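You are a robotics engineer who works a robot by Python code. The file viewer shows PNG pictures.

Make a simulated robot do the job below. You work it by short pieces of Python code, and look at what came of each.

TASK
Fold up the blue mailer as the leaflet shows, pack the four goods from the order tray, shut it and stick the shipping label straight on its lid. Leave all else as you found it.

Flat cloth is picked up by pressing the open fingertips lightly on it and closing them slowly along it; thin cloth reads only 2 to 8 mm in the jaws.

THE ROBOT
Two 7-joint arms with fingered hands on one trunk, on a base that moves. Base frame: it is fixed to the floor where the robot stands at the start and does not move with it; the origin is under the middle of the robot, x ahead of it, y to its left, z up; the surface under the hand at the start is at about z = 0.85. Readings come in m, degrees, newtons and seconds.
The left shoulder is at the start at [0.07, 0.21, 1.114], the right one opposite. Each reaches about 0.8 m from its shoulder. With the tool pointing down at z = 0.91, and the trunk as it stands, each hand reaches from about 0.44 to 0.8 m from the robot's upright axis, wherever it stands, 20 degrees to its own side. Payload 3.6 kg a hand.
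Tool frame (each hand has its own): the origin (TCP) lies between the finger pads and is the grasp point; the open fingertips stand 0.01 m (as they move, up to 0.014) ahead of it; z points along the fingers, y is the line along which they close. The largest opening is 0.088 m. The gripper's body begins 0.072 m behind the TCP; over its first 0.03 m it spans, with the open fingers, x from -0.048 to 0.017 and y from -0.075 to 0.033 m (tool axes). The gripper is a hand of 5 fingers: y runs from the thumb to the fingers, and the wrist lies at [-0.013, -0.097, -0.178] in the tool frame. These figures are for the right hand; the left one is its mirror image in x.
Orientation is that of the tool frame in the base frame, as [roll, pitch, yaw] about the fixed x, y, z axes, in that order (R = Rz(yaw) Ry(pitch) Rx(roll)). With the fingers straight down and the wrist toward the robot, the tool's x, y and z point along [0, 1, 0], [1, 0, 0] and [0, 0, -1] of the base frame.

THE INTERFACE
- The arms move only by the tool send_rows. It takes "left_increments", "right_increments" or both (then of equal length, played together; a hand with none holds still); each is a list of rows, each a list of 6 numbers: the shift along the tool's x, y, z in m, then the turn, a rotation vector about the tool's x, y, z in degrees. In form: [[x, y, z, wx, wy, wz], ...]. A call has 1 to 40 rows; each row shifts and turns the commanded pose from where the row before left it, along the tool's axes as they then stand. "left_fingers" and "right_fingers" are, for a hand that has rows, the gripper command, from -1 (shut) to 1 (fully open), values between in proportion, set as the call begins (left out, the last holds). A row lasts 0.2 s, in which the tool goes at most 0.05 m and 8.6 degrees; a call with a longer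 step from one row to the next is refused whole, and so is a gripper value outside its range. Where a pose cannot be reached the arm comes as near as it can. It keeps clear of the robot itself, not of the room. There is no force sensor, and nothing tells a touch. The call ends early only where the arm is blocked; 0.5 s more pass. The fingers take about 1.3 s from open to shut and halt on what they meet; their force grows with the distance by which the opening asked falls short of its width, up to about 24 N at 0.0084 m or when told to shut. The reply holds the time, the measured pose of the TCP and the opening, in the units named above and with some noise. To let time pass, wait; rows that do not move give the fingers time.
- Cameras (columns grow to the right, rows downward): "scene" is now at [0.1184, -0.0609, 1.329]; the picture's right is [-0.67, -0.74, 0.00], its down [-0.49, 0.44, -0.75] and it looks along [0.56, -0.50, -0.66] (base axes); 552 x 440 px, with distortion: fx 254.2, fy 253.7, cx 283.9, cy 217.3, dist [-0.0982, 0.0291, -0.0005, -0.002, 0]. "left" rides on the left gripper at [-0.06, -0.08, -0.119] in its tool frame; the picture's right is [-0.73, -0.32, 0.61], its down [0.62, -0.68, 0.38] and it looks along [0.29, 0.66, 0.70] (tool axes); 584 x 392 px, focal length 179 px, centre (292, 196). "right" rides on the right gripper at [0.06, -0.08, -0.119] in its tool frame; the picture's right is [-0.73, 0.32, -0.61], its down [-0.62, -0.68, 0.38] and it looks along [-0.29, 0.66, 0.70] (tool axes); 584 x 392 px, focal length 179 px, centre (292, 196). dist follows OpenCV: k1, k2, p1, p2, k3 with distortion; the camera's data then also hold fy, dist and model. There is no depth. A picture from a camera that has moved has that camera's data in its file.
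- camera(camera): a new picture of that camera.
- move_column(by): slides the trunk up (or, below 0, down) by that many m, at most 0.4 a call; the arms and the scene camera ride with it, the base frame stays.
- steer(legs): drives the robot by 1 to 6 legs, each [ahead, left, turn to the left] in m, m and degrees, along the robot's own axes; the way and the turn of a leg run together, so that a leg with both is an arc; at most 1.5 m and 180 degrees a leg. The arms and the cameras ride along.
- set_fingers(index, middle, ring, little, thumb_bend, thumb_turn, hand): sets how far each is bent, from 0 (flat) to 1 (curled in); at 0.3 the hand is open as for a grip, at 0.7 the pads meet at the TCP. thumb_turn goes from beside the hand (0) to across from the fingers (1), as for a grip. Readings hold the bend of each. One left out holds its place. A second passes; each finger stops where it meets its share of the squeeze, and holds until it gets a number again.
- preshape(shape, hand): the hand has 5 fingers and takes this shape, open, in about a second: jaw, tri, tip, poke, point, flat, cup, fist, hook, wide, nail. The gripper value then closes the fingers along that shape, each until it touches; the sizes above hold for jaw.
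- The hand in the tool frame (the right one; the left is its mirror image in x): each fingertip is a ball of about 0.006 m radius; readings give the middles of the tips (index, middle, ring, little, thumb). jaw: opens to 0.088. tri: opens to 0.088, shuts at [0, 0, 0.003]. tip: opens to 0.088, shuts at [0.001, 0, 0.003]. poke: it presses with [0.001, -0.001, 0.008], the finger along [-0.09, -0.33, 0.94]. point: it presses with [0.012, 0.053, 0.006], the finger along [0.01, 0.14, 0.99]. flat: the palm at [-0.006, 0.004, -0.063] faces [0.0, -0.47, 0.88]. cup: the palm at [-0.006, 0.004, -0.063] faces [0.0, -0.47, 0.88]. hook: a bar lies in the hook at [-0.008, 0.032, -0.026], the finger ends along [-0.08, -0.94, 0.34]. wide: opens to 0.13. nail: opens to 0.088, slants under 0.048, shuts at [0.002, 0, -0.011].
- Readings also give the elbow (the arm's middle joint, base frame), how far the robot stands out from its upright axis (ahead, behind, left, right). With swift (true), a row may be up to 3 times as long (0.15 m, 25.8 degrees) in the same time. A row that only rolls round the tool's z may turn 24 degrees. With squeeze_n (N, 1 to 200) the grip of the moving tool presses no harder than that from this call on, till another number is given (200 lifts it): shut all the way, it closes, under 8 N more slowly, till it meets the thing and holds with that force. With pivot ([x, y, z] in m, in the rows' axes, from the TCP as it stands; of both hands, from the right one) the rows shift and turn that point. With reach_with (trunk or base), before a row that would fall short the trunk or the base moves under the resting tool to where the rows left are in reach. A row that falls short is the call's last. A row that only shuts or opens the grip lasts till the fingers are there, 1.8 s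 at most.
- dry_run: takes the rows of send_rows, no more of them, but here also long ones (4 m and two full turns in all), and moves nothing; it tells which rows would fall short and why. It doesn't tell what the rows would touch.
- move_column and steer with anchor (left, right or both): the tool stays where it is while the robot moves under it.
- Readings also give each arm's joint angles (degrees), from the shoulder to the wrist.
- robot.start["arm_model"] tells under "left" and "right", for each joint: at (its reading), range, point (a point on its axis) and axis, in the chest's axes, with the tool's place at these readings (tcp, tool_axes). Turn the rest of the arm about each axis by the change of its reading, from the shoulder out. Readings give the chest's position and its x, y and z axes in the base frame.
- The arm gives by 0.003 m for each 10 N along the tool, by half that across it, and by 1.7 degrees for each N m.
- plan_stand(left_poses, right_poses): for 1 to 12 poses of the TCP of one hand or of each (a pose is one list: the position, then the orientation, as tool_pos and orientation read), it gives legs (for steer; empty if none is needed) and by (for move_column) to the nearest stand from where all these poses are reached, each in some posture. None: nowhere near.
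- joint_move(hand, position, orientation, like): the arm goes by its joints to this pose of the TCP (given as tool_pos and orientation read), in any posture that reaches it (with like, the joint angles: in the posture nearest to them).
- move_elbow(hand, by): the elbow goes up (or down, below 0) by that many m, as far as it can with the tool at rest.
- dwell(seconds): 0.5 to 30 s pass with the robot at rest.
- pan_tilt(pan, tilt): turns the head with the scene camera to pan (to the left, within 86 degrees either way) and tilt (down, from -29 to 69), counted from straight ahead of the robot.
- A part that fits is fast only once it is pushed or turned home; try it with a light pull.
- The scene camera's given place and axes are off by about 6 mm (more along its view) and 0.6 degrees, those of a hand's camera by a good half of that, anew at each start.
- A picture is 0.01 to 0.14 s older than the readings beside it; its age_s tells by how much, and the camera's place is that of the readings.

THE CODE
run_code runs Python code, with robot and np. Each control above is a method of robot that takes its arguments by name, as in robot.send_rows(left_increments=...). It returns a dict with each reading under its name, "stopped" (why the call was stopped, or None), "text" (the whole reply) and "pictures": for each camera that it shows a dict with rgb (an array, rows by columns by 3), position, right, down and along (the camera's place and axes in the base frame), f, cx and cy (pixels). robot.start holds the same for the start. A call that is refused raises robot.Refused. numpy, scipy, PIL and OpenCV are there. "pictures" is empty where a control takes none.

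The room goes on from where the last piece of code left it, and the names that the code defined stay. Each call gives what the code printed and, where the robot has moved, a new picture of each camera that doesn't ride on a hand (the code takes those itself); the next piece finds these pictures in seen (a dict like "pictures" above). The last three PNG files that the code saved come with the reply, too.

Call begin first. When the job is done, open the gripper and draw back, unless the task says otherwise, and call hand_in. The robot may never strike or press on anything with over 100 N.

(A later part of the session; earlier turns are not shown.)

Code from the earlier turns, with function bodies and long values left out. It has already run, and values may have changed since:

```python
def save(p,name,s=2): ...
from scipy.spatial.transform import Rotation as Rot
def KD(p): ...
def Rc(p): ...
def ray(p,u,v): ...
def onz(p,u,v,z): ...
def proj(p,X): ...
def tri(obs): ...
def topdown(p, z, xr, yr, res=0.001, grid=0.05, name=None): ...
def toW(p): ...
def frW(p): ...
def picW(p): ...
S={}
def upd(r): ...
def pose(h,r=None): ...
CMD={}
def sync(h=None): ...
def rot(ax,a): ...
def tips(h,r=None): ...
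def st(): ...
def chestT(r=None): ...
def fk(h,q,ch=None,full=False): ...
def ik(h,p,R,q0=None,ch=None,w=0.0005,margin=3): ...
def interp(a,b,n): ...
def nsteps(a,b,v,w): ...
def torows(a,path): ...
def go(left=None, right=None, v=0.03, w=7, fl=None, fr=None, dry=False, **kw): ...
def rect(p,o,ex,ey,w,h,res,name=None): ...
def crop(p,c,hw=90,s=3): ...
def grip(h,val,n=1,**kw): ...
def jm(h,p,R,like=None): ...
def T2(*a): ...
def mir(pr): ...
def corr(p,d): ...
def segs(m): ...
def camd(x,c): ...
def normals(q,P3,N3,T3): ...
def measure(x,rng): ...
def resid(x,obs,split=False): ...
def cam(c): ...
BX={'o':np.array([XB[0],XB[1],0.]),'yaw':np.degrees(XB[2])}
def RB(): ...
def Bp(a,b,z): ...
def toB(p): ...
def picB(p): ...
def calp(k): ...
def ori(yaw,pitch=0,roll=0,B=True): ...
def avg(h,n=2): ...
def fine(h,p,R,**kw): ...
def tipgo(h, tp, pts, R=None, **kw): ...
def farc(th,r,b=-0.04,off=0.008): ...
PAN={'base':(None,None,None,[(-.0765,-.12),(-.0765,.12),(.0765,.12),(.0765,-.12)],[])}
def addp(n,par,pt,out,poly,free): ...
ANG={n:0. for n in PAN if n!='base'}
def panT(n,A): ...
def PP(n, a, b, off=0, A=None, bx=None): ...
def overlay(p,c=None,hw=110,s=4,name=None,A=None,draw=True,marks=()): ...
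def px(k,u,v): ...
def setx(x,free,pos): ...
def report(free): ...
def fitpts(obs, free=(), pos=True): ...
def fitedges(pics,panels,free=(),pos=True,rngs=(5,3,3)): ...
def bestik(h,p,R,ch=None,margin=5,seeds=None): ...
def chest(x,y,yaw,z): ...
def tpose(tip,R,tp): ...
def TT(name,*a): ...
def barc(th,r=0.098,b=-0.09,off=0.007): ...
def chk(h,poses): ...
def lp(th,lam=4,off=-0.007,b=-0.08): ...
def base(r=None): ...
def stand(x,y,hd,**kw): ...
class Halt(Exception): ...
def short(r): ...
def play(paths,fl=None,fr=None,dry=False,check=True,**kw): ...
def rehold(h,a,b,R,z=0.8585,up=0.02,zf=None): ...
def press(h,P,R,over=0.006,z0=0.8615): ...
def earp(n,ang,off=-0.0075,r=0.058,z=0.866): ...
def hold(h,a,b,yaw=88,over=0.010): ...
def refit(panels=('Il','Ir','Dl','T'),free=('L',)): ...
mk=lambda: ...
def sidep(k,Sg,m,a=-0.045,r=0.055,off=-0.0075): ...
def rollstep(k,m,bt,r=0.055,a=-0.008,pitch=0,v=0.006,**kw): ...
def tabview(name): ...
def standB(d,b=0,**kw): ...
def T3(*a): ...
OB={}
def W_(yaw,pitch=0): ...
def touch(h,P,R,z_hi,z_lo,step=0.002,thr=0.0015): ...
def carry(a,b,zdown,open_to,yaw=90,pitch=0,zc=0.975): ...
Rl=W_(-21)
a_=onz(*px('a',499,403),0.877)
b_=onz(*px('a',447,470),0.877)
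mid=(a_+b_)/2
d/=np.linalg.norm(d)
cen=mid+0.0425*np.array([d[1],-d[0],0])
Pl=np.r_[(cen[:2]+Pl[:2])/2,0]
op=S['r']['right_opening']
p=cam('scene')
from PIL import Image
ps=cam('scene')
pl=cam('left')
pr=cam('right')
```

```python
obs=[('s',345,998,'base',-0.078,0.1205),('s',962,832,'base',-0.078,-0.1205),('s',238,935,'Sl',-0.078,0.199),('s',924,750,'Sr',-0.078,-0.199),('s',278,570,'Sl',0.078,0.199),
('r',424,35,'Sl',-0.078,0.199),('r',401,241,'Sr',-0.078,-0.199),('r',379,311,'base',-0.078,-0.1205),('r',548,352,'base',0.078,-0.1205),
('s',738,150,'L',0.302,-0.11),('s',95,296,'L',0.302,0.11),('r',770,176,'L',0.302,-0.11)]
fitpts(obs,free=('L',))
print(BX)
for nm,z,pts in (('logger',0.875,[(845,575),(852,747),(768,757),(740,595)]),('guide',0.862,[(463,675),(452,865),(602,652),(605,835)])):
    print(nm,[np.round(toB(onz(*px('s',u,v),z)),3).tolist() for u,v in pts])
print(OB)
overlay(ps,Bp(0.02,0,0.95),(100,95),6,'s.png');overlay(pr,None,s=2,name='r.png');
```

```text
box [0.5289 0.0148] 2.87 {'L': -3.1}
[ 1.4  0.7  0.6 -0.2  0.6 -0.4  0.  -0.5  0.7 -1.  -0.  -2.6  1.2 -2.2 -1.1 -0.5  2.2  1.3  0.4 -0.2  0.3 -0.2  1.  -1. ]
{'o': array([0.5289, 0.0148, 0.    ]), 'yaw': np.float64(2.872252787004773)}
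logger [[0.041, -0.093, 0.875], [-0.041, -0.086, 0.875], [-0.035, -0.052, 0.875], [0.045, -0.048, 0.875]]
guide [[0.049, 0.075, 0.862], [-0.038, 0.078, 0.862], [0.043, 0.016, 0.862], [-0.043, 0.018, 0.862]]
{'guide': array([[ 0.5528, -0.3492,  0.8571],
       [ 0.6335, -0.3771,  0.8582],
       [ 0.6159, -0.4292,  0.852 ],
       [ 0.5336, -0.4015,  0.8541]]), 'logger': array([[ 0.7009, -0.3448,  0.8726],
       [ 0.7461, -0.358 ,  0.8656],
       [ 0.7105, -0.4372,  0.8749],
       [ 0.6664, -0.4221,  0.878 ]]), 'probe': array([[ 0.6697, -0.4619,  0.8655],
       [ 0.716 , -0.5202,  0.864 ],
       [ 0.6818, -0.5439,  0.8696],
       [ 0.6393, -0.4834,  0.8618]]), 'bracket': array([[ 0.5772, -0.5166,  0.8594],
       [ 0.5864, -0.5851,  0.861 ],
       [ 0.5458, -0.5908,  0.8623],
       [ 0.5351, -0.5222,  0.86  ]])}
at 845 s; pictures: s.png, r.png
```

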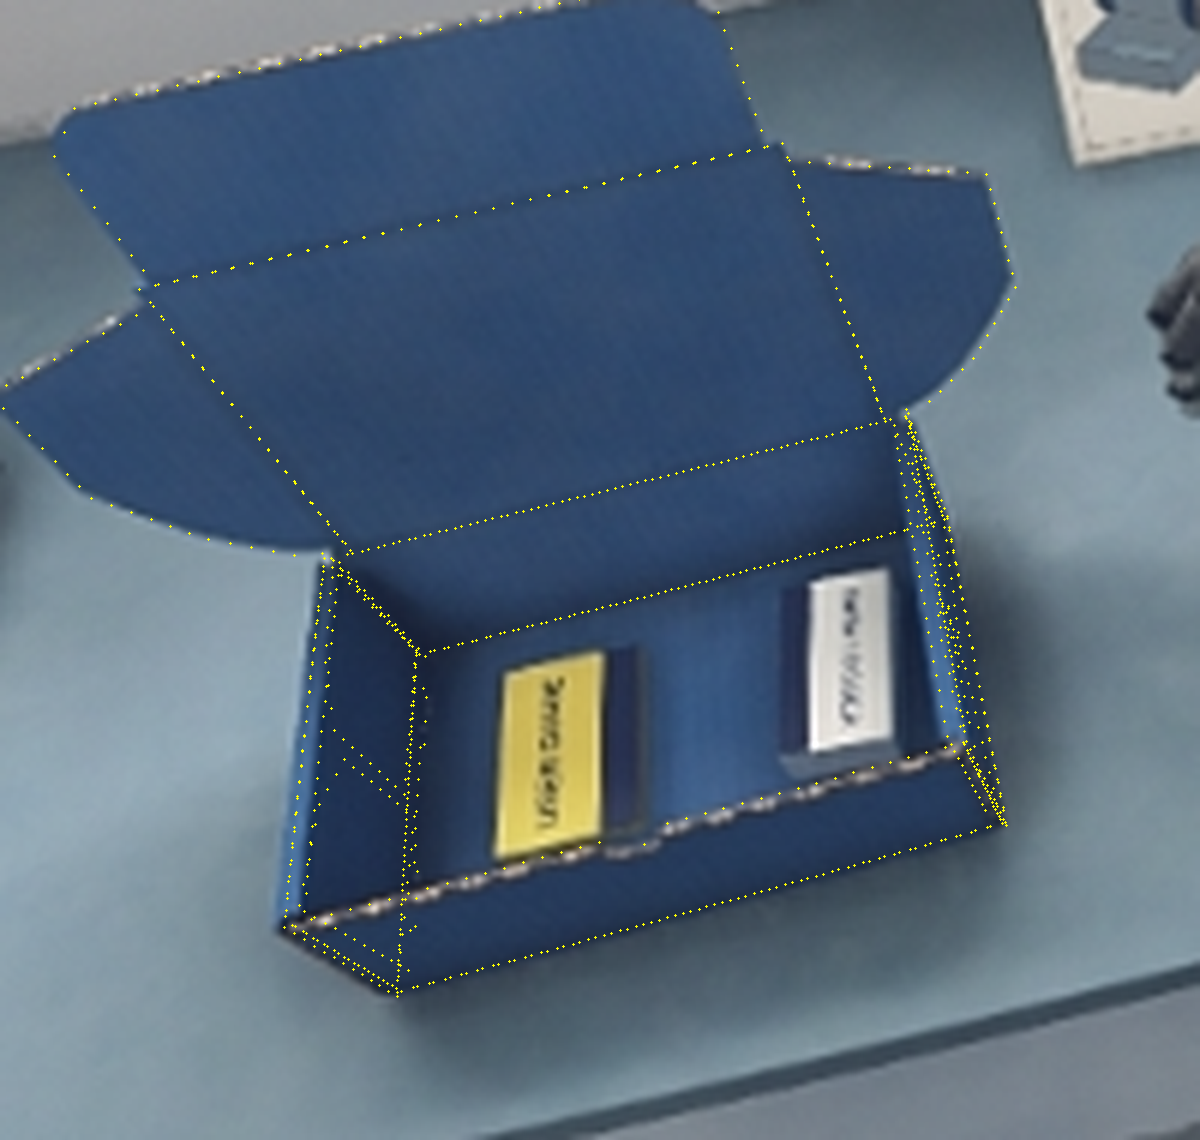

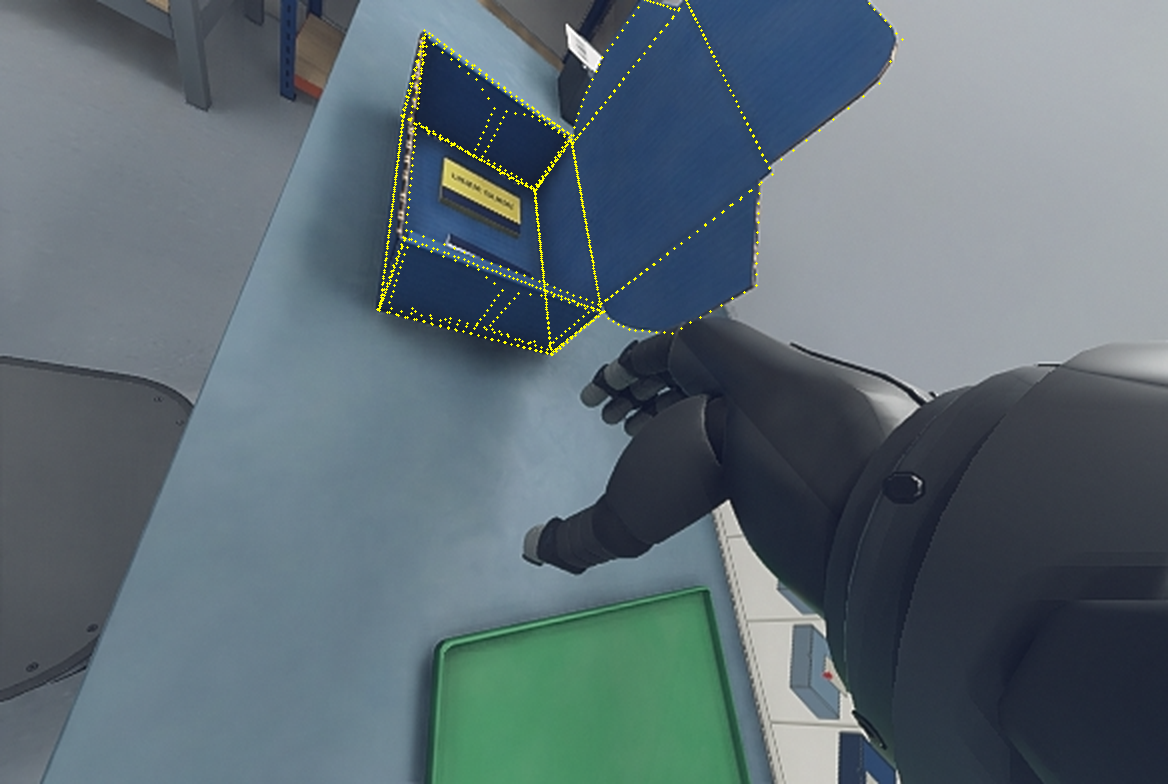

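```python
sync('right')
P=np.array([0.677,-0.502,0.93]); R=W_(36)
go(right=[((0.58,-0.36,0.99),W_(45)),(P,R)],fr=0.062/0.044-1); st()
p=cam('right'); overlay(p,(0.64,-0.51,0.865),(130,110),4,'r.png',draw=False,marks=list(OB['probe'])+list(OB['bracket']));
p2=cam('scene'); overlay(p2,(0.64,-0.51,0.865),(70,60),7,'s.png',draw=False,marks=list(OB['probe'])+list(OB['bracket']));
```

```text
left [0.3678 0.207  1.0615] z [ 0. -0. -1.] y [ 0.68 -0.73  0.  ] open 0.0434 err [ 0.  -0.8  0.9] 0.0deg q [84.6, 119.3, -86.5, 132.1, 114.4, -57.1, -41.2]
right [ 0.6766 -0.5022  0.9337] z [ 0.01 -0.   -1.  ] y [0.8  0.59 0.01] open 0.0628 err [-0.4 -0.2  3.7] 0.7deg q [78.9, 55.8, -96.8, 71.1, 109.1, -38.8, -32.9]
t 848.1 stopped None chest [ 0.0705 -0.1661  1.2378]
at 848 s; pictures: scene, r.png, s.png
```

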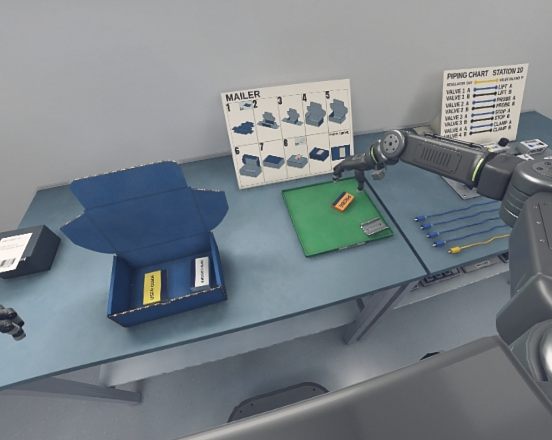

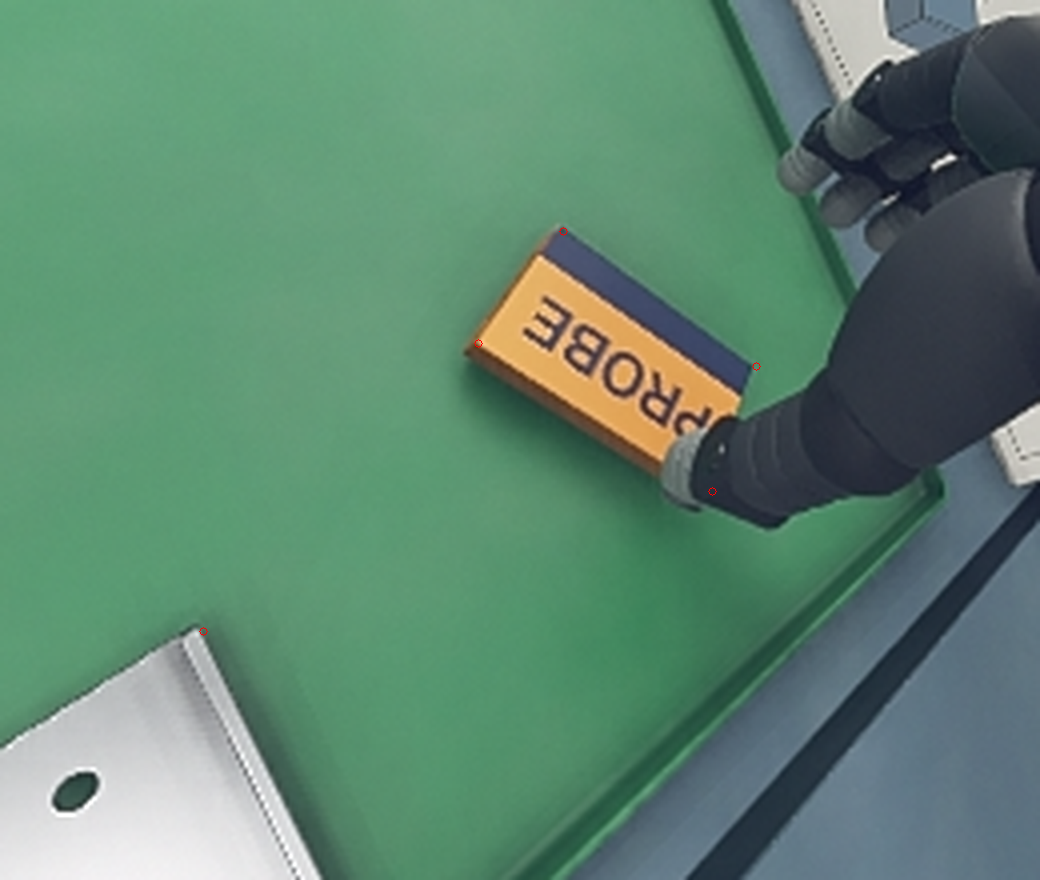

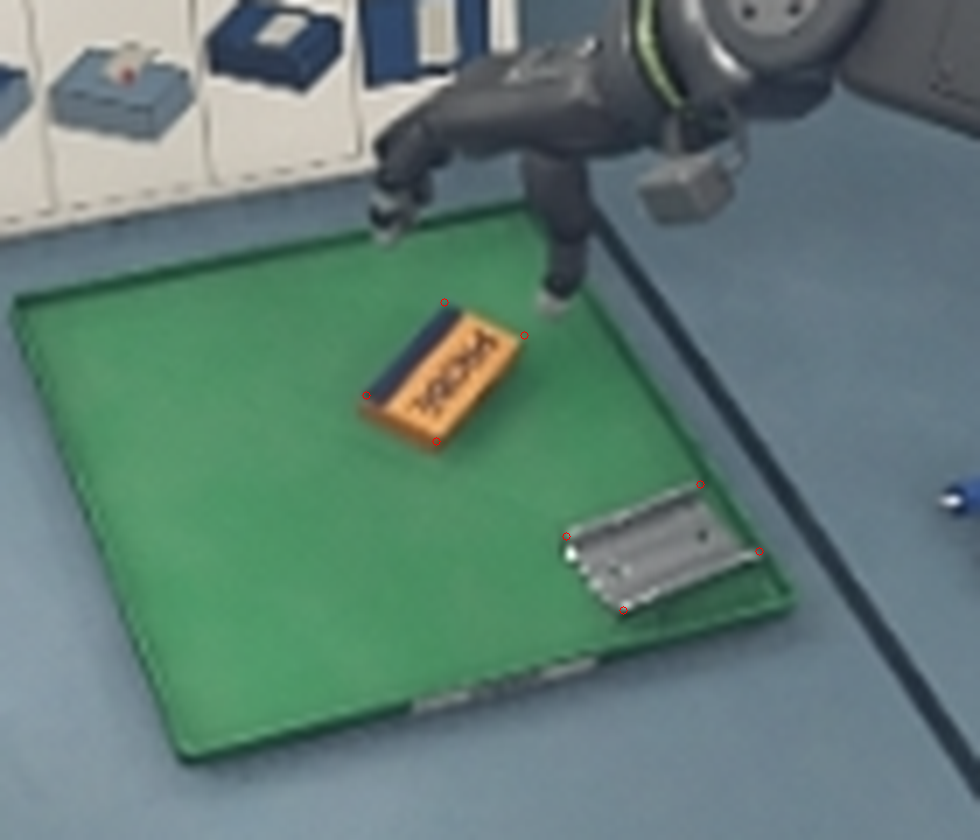

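```python
R=W_(36); P=np.array([0.6765,-0.502,0])+R[:,0]*0.002
fine('right',P+[0,0,0.89],R,v=0.015)
go(right=(P+[0,0,0.8650],R),v=0.006); st(); print(tips('right'))
grip('right',-1,squeeze_n=8); upd(robot.dwell(seconds=0.5)); print(S['r']['right_opening'])
go(right=(P+[0,0,0.885],R),v=0.005); go(right=(P+[0,0,0.93],R),v=0.015); st()
p=cam('right'); overlay(p,pose('right')[0],(130,110),4,'r.png',draw=False);
```

```text
left [0.3679 0.2071 1.0614] z [ 0. -0. -1.] y [ 0.68 -0.73  0.  ] open 0.0434 err [ 0.1 -0.7  0.8] 0.0deg q [84.6, 119.3, -86.6, 132.0, 114.4, -57.0, -41.2]
right [ 0.6751 -0.5007  0.8643] z [ 0.  0. -1.] y [0.81 0.59 0.  ] open 0.0627 err [-0.2 -0.4 -0.7] 0.2deg q [69.0, 50.9, -93.3, 62.9, 112.2, -34.2, -40.3]
t 853.3 stopped None chest [ 0.0703 -0.1659  1.2378]
[[ 0.7025 -0.475   0.8601]
 [ 0.7098 -0.4867  0.8618]
 [ 0.719  -0.4979  0.8652]
 [ 0.7271 -0.5066  0.8761]
 [ 0.6443 -0.5226  0.8608]]
0.0349
left [0.3682 0.2069 1.0615] z [ 0. -0. -1.] y [ 0.68 -0.73  0.  ] open 0.0434 err [ 0.3 -0.9  0.9] 0.0deg q [84.6, 119.3, -86.3, 132.0, 114.5, -57.2, -41.1]
right [ 0.6752 -0.5016  0.9287] z [ 0.  0. -1.] y [0.81 0.59 0.  ] open 0.0336 err [-0.2 -1.2 -1.3] 0.2deg q [78.7, 55.7, -97.0, 71.4, 108.5, -38.7, -31.7]
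t 858.4 stopped None chest [ 0.0703 -0.1671  1.2374]
at 858 s; pictures: scene, r.png
```

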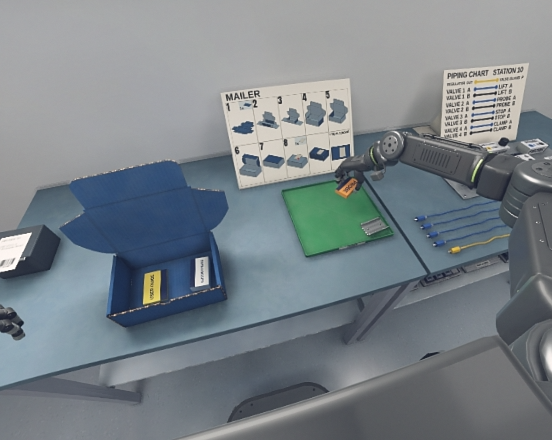

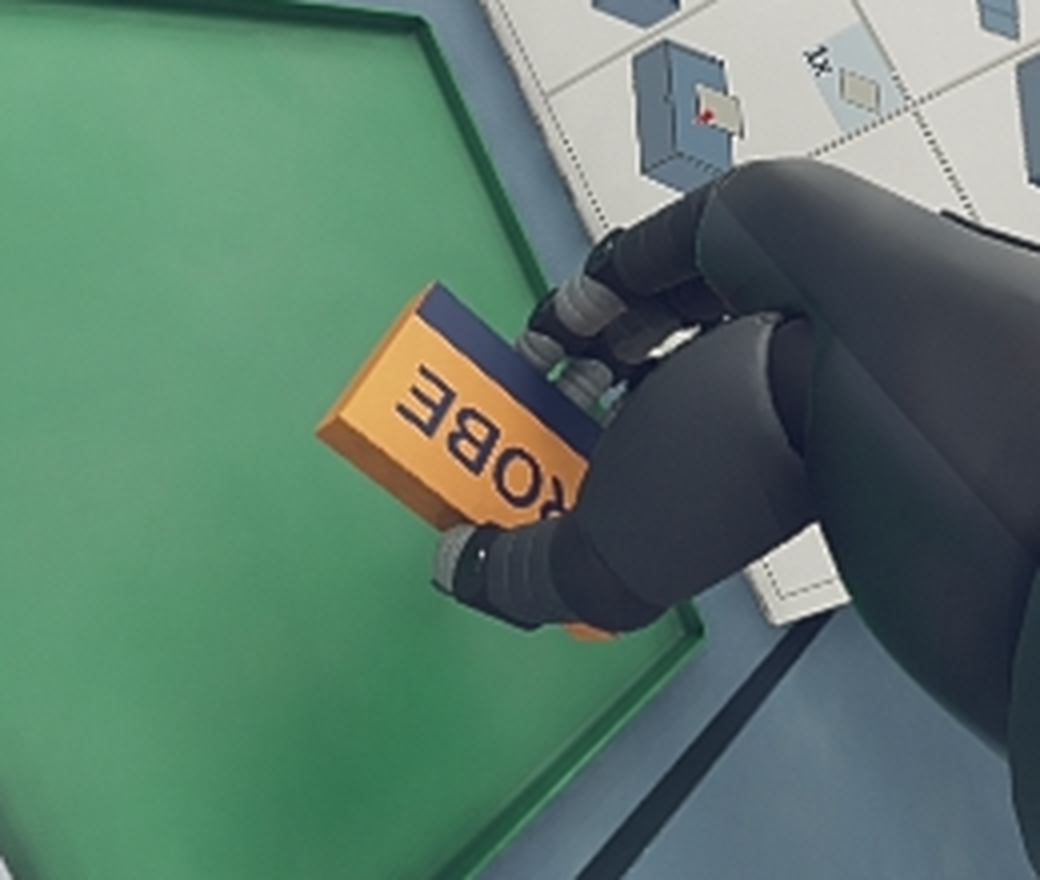

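```python
go(right=(np.r_[CMD['right'][0][:2],0.975],None),v=0.015)
go(right=(Bp(-0.01,-0.32,0.975),ori(75)),v=0.025,w=5)
go(right=(Bp(-0.005,-0.014,0.975),ori(90)),v=0.025,w=5); st()
CMD['right']=avg('right',1)
go(right=(Bp(0.0,-0.014,0.885),ori(90)),v=0.015); st()
p=cam('right'); overlay(p,pose('right')[0],(130,110),4,'r.png');
p=cam('scene'); overlay(p,Bp(0.02,0,0.93),(100,85),6,'s.png');
```

```text
left [0.3683 0.2082 1.0616] z [ 0.01 -0.   -1.  ] y [ 0.68 -0.73  0.01] open 0.0434 err [0.4 0.4 1. ] 0.1deg q [83.5, 119.4, -85.1, 132.2, 115.0, -57.1, -41.0]
right [ 0.5278 -0.      0.9761] z [-0.  0. -1.] y [-0.05  1.    0.  ] open 0.0331 err [ 3.2 -0.6  1.1] 0.2deg q [84.2, 3.5, -97.4, 79.0, 99.7, -46.2, -23.3]
t 866.2 stopped None chest [ 0.0701 -0.1654  1.2345]
left [0.3666 0.2086 1.061 ] z [ 0.01 -0.   -1.  ] y [ 0.68 -0.73  0.01] open 0.0434 err [-1.2  0.8  0.4] 0.1deg q [83.3, 119.3, -85.8, 132.2, 114.7, -56.4, -41.3]
right [0.5273 0.0008 0.8866] z [-0. -0. -1.] y [-0.05  1.   -0.  ] open 0.0331 err [-2.3  0.   1.6] 0.3deg q [73.5, 0.4, -100.2, 69.6, 96.8, -41.4, -31.5]
t 868.5 stopped None chest [ 0.0694 -0.1659  1.2392]
at 869 s; pictures: scene, r.png, s.png
```

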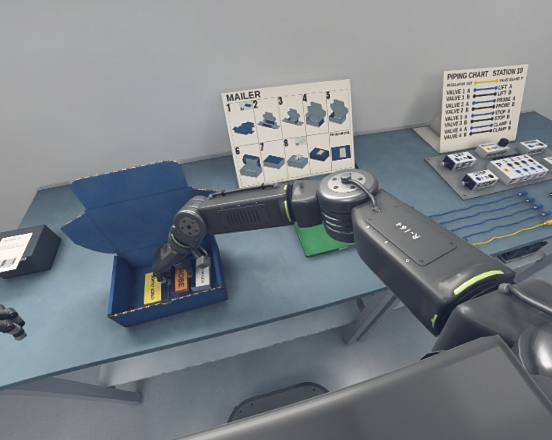

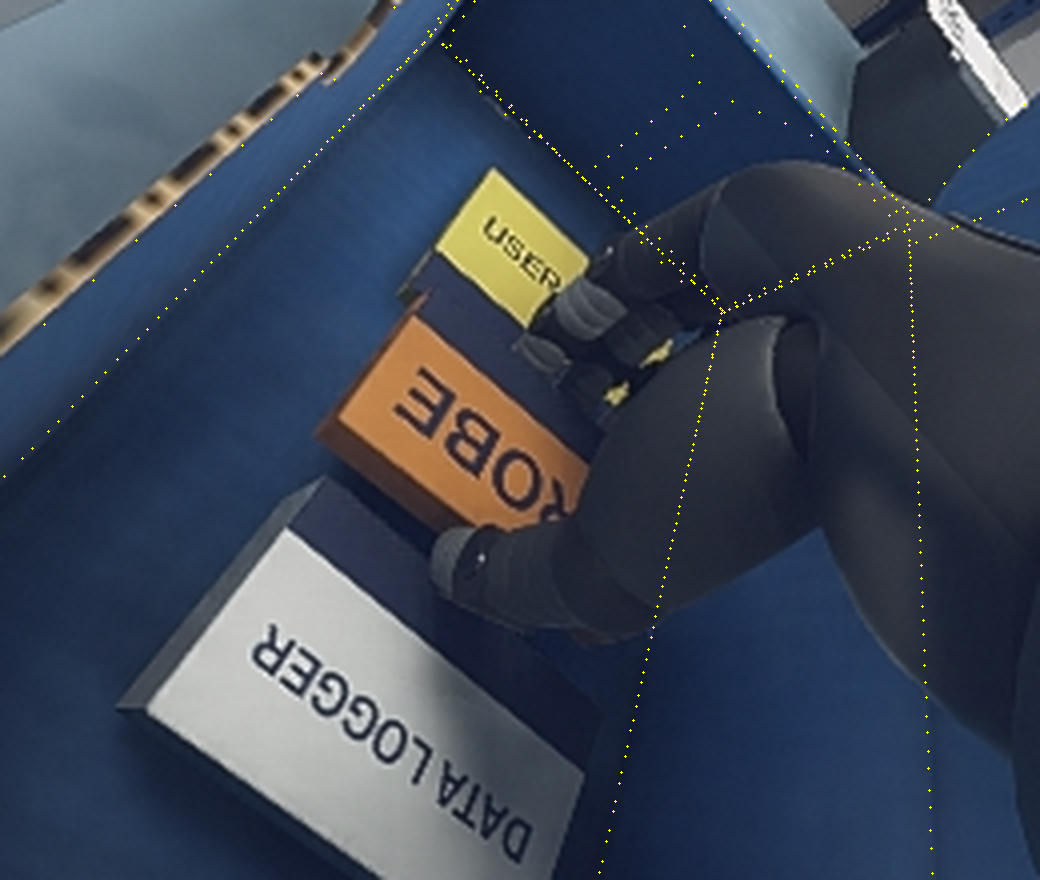

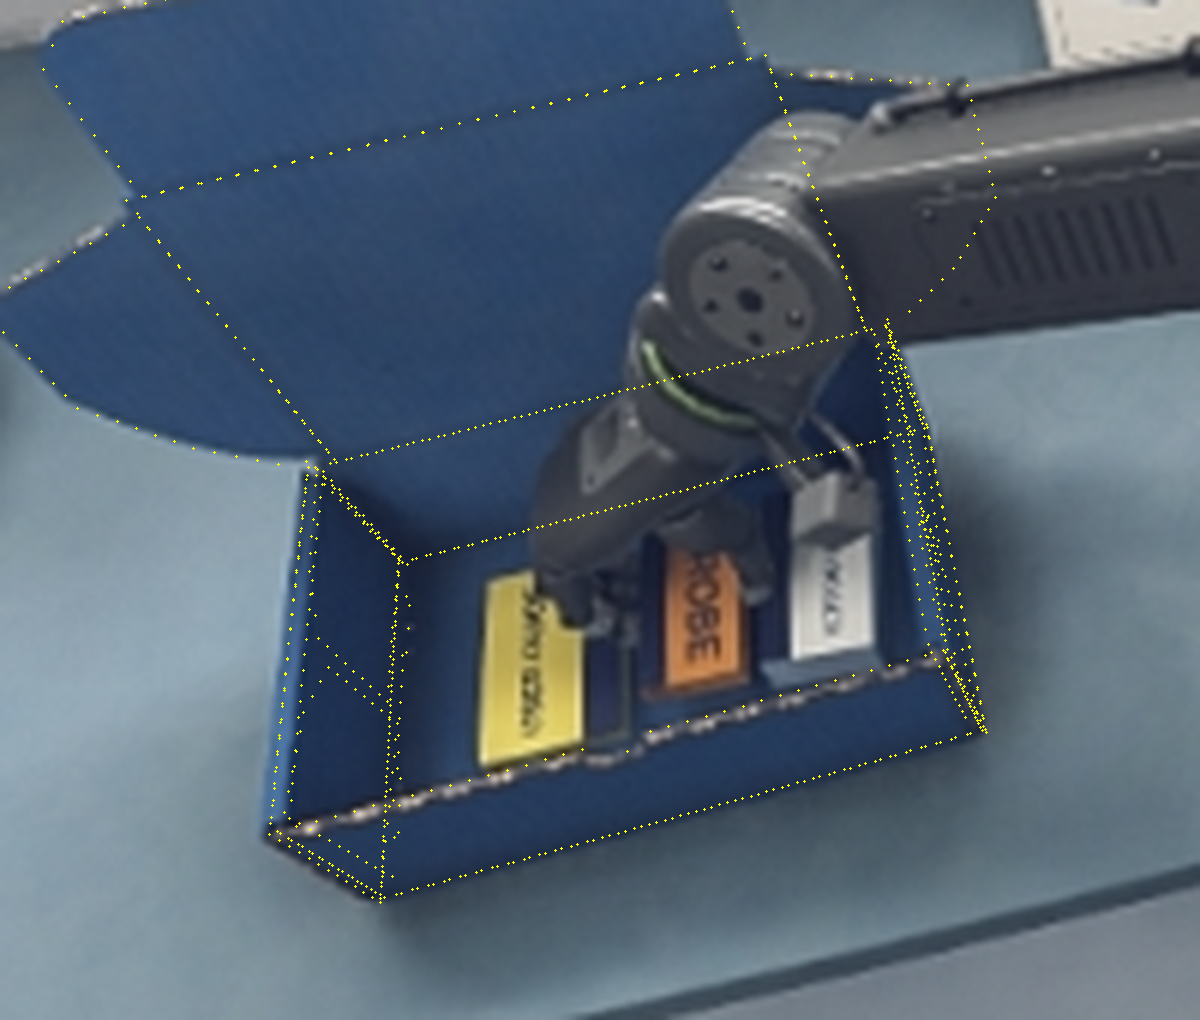

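```python
go(right=(Bp(0.002,-0.011,0.863),ori(90)),v=0.004); st()
grip('right',0.044/0.044-1); upd(robot.dwell(seconds=0.5)); print(S['r']['right_opening'])
go(right=(Bp(0.002,-0.011,0.89),None),v=0.006); go(right=(Bp(-0.008,-0.011,0.975),None),v=0.025)
p=cam('right'); overlay(p,Bp(0,0,0.87),(130,110),4,'q.png');
go(right=(Bp(-0.01,-0.32,0.975),ori(75)),v=0.03,w=5)
R=W_(8)
go(right=((0.561,-0.548,0.92),R),fr=0.058/0.044-1,squeeze_n=200); st()
p=cam('right'); overlay(p,(0.561,-0.553,0.86),(110,90),5,'r.png',draw=False,marks=list(OB['bracket']));
p2=cam('scene'); overlay(p2,(0.561,-0.553,0.86),(50,40),10,'s.png',draw=False,marks=list(OB['bracket']));
```

```text
Traceback (most recent call last):
  File "code101", line 1, in <module>
    go(right=(Bp(0.002,-0.011,0.863),ori(90)),v=0.004); st()
    ~~^^^^^^^^^^^^^^^^^^^^^^^^^^^^^^^^^^^^^^^^^^^^^^^^
  File "code7", line 63, in go
    return play(paths,fl,fr,dry,**kw)
  File "code51", line 8, in play
    return _play2(paths,fl,fr,dry,**kw)
  File "code49", line 22, in play
    raise Halt(msg)
Halt: stopped=stopped in row 6 (right hand): the arm was blocked; the commanded pose is now the measured one extra=[('stopped in row 6 (right hand)', 'the arm was blocked; the commanded pose is now the measured one')] err=0.022
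at 871 s; pictures: scene
```

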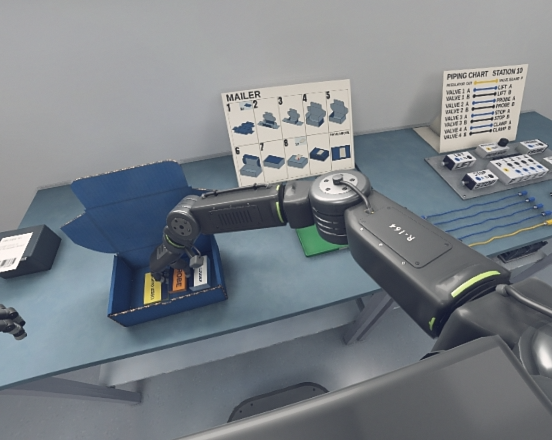

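```python
upd(robot.dwell(seconds=0.5)); sync('right'); st(); print(S['r']['text'][:1500]); print([np.round(toB(t),4) for t in tips('right')])
p=cam('right'); overlay(p,pose('right')[0],(130,110),4,'r.png');
p=cam('scene'); overlay(p,Bp(0.02,0,0.93),(100,85),6,'s.png');
p=cam('left'); overlay(p,Bp(0.02,0,0.93),(100,85),6,'l.png',draw=False);
```

```text
left [0.367  0.2084 1.0602] z [ 0.01 -0.   -1.  ] y [ 0.68 -0.73  0.01] open 0.0434 err [-0.8  0.6 -0.4] 0.1deg q [83.3, 119.3, -85.9, 132.2, 114.6, -56.3, -41.3]
right [0.5307 0.0056 0.8846] z [ 0.   -0.05 -1.  ] y [-0.04  1.   -0.05] open 0.0324 err [0. 0. 0.] 0.0deg q [73.7, -2.0, -100.2, 66.7, 95.8, -43.6, -30.4]
t 871.5 stopped None chest [ 0.07   -0.1652  1.239 ]
t: 871.5
left_tool_pos: [0.2481, -0.4076, 1.0602]
left_orientation: [179.7, -0.2, 34.2]
left_opening: 0.0434
left_shape: jaw
left_bend: [0.5, 0.5, 0.5, 0.5, 0.52, 1.0]
left_fingertips: [[-0.0049, 0.0288, 0.0026], [0.0099, 0.0289, 0.003], [0.0229, 0.0292, 0.0013], [0.0349, 0.0295, -0.0108], [0.0006, -0.0286, 0.0027]]
left_joint angles: [83.3, 119.3, -85.9, 132.2, 114.6, -56.3, -41.3]
left_elbow: [-0.077, -0.24, 1.2555]
right_tool_pos: [0.378, -0.6335, 0.8846]
right_orientation: [-177.4, 0.0, 173.4]
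right_opening: 0.0324
right_shape: jaw
right_bend: [0.57, 0.58, 0.59, 0.63, 0.55, 1.0]
right_fingertips: [[0.0043, 0.0195, 0.0026], [-0.0091, 0.0195, 0.0026], [-0.0233, 0.0188, -0.0001], [-0.0351, 0.0156, -0.0103], [0.001, -0.0277, 0.0025]]
right_joint angles: [73.7, -2.0, -100.2, 66.7, 95.8, -43.6, -30.4]
right_elbow: [0.2239, -0.9622, 1.1496]
trunk travel left (down, up): [-0.775, 0.165]
robot x, y, heading: [-0.1105, -0.7295, -9.4]
stands out: [0.529, 0.267, 0.554, 0.267]
chest position: [-0.1037, -0.7301, 1.239]
chest axes: [[0.9865, -0.1636, -0.0011], [0.1636, 0.9865, -0.0016], [0.0013, 0.0014, 1.0]]
head pan, tilt: [-15.0, 50.0]
[array([-0.0028,  0.0101,  0.8811]), array([0.0106, 0.01  , 0.8811]), array([0.0248, 0.0093, 0.8838]), array([0.0366, 0.0065, 0.8942]), array([ 0.0001, -0.037 ,  0.8834])]
at 872 s; pictures: scene, r.png, s.png, l.png
```

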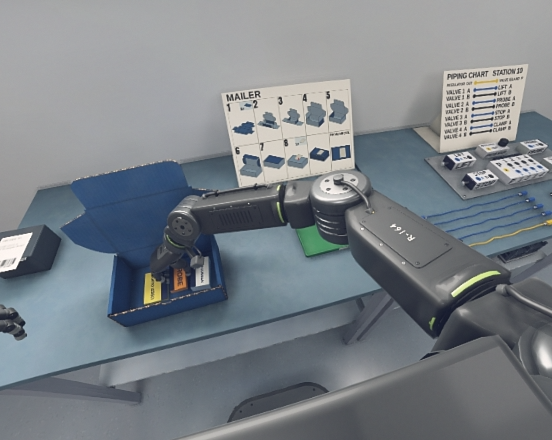

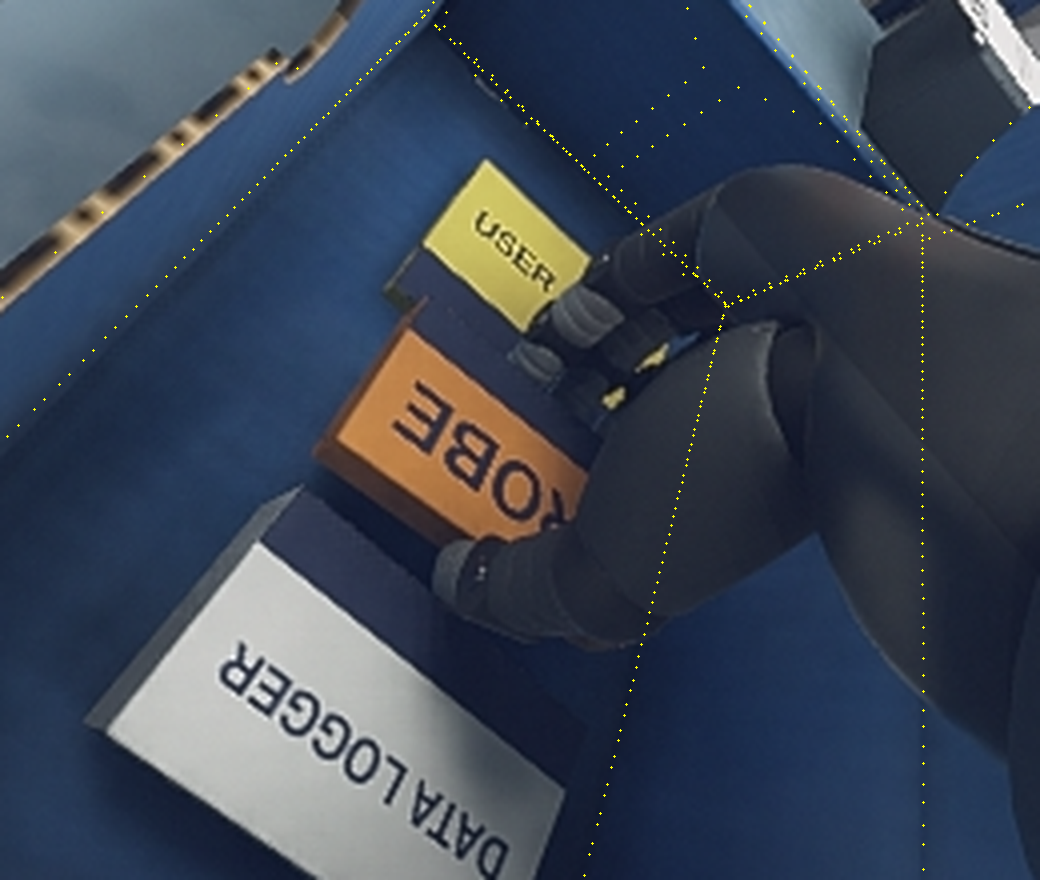

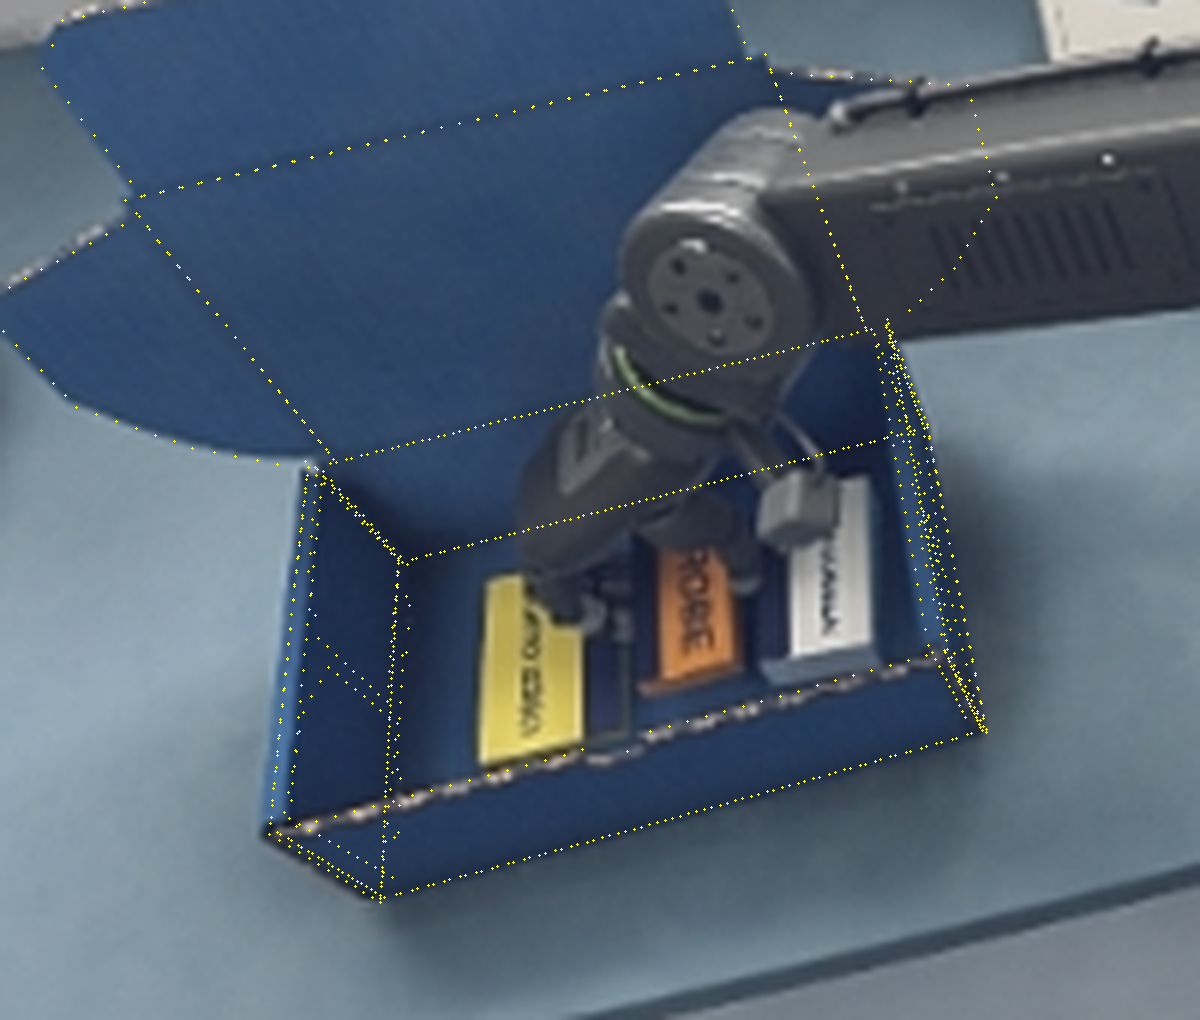

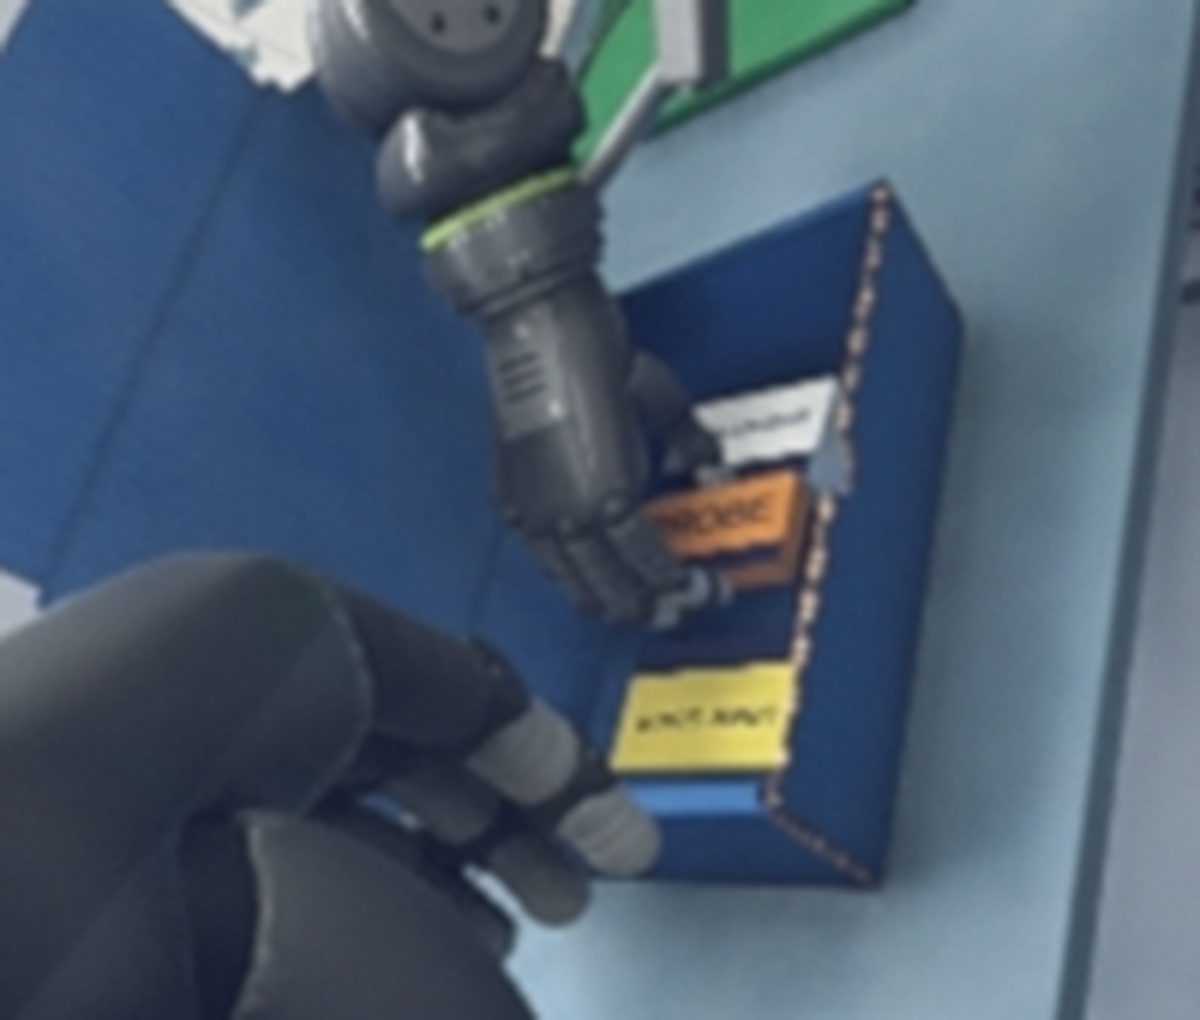

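```python
go(right=(Bp(0.002,-0.012,0.888),ori(90)),v=0.004); CMD['right']=avg('right'); go(right=(Bp(0.002,-0.012,0.888),ori(90)))
for z in (0.882,0.878,0.875,0.872,0.869,0.866,0.864):
    go(right=(Bp(0.002,-0.012,z),ori(90)),v=0.003)
    p,R=pose('right'); e=toB(p)-[0.002,-0.012,z]
    print(z,np.round(e*1000,1),np.round(Rot.from_matrix(ori(90).T@R).as_rotvec(degrees=True),2),np.array(S['r']['right_fingertips'])[[0,1,4],1:].ravel())
    if e[2]>0.0025: break
p=cam('right'); overlay(p,pose('right')[0],(130,110),4,'r.png');
p=cam('left'); overlay(p,Bp(0.02,0,0.90),(70,60),8,'l.png',draw=False);
```

```text
0.882 [-1.  -0.5  4. ] [ 0.5   0.2  -0.13] [ 0.0195  0.0026  0.0195  0.0026 -0.0284  0.0023]
at 875 s; pictures: scene, r.png, l.png
```

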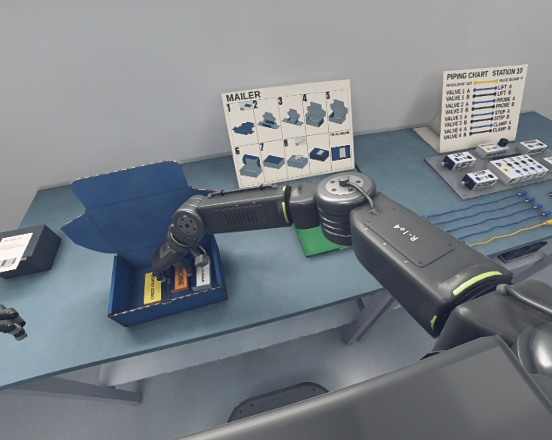

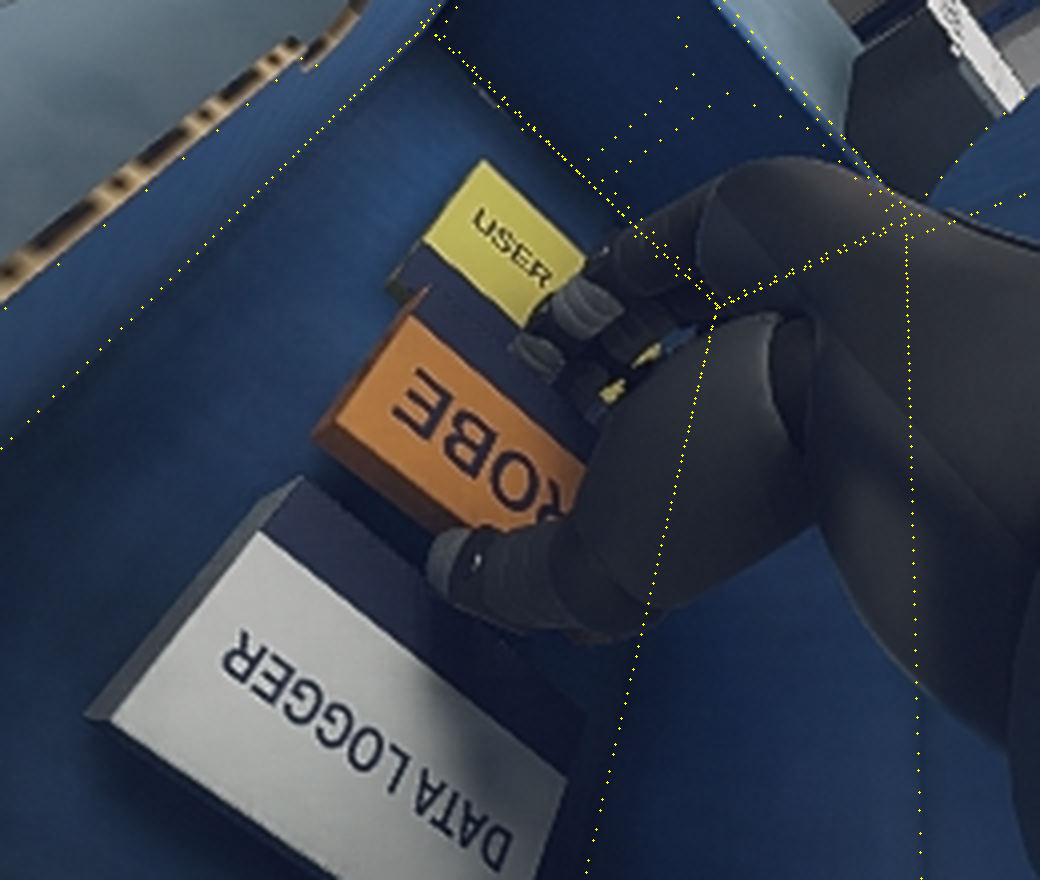

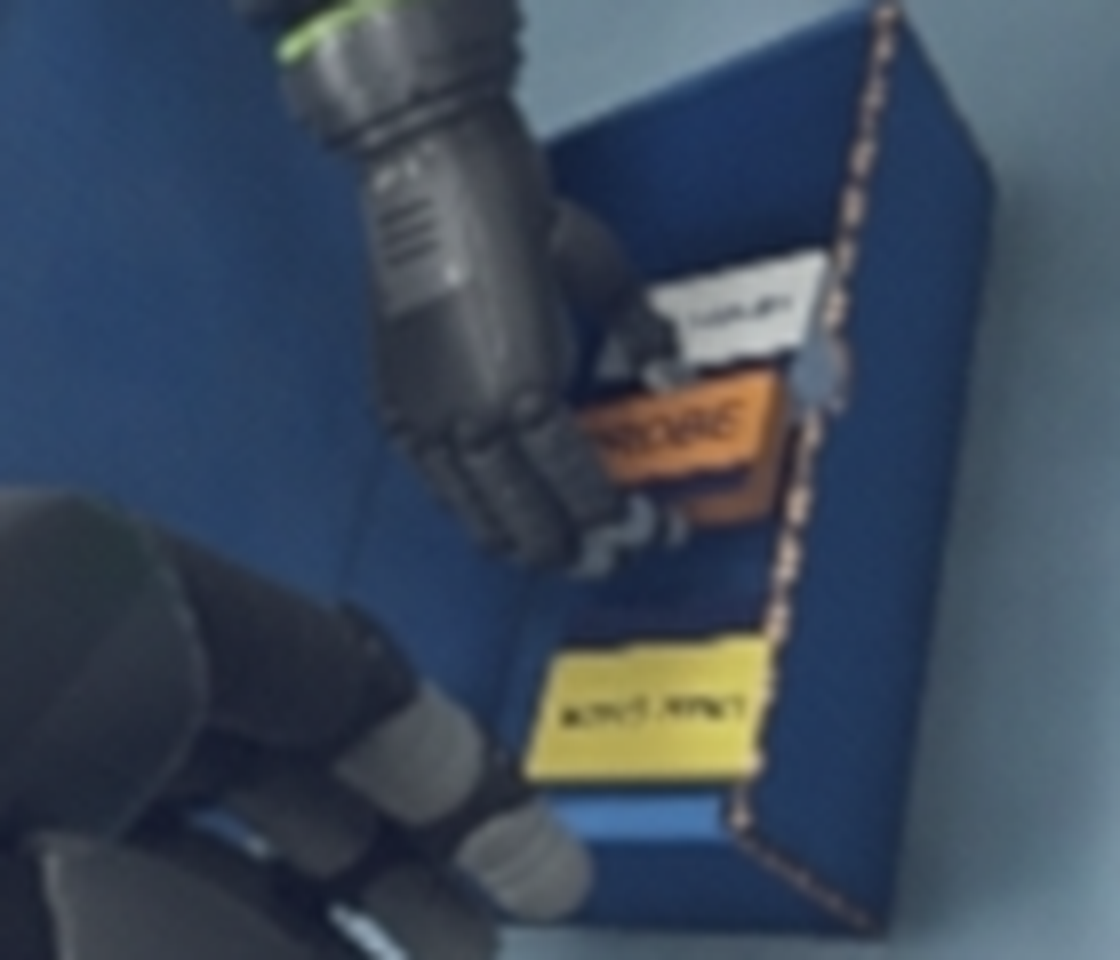

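```python
go(right=(Bp(0.002,-0.012,0.893),ori(90)),v=0.004)
b0=0.001
go(right=(Bp(0.002,b0,0.893),ori(90)),v=0.005); CMD['right']=avg('right'); go(right=(Bp(0.002,b0,0.890),ori(90)))
for z in (0.886,0.882,0.878,0.875,0.872,0.869,0.866,0.864):
    go(right=(Bp(0.002,b0,z),ori(90)),v=0.003)
    p,R=pose('right'); e=toB(p)-[0.002,b0,z]
    print(z,np.round(e*1000,1),np.round(Rot.from_matrix(ori(90).T@R).as_rotvec(degrees=True),2),np.array(S['r']['right_fingertips'])[[0,1,4],1:].ravel())
    if e[2]>0.0025: break
p=cam('right'); overlay(p,pose('right')[0],(130,110),4,'r.png');
p=cam('left'); overlay(p,Bp(0.02,0,0.90),(70,60),8,'l.png',draw=False);
```

```text
0.886 [1.3 0.  0.5] [-0.1   0.2  -0.13] [ 0.0201  0.0038  0.0197  0.0031 -0.028   0.0028]
0.882 [ 0.7 -1.   0.3] [-0.1   0.2  -0.13] [ 0.0201  0.0038  0.0198  0.0032 -0.028   0.0028]
0.878 [ 0.8 -1.1  0.9] [-0.1   0.3  -0.13] [ 0.0201  0.0038  0.0198  0.0032 -0.028   0.0028]
0.875 [ 0.8 -0.2  0.6] [-0.1   0.2  -0.13] [ 0.0201  0.0038  0.0198  0.0032 -0.028   0.0028]
0.872 [0.9 0.2 1.3] [-0.1   0.2  -0.13] [ 0.0201  0.0038  0.0198  0.0032 -0.028   0.0028]
0.869 [1.4 0.3 2.7] [-0.1   0.2  -0.13] [ 0.0201  0.0038  0.0198  0.0032 -0.028   0.0028]
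at 883 s; pictures: scene, r.png, l.png
```

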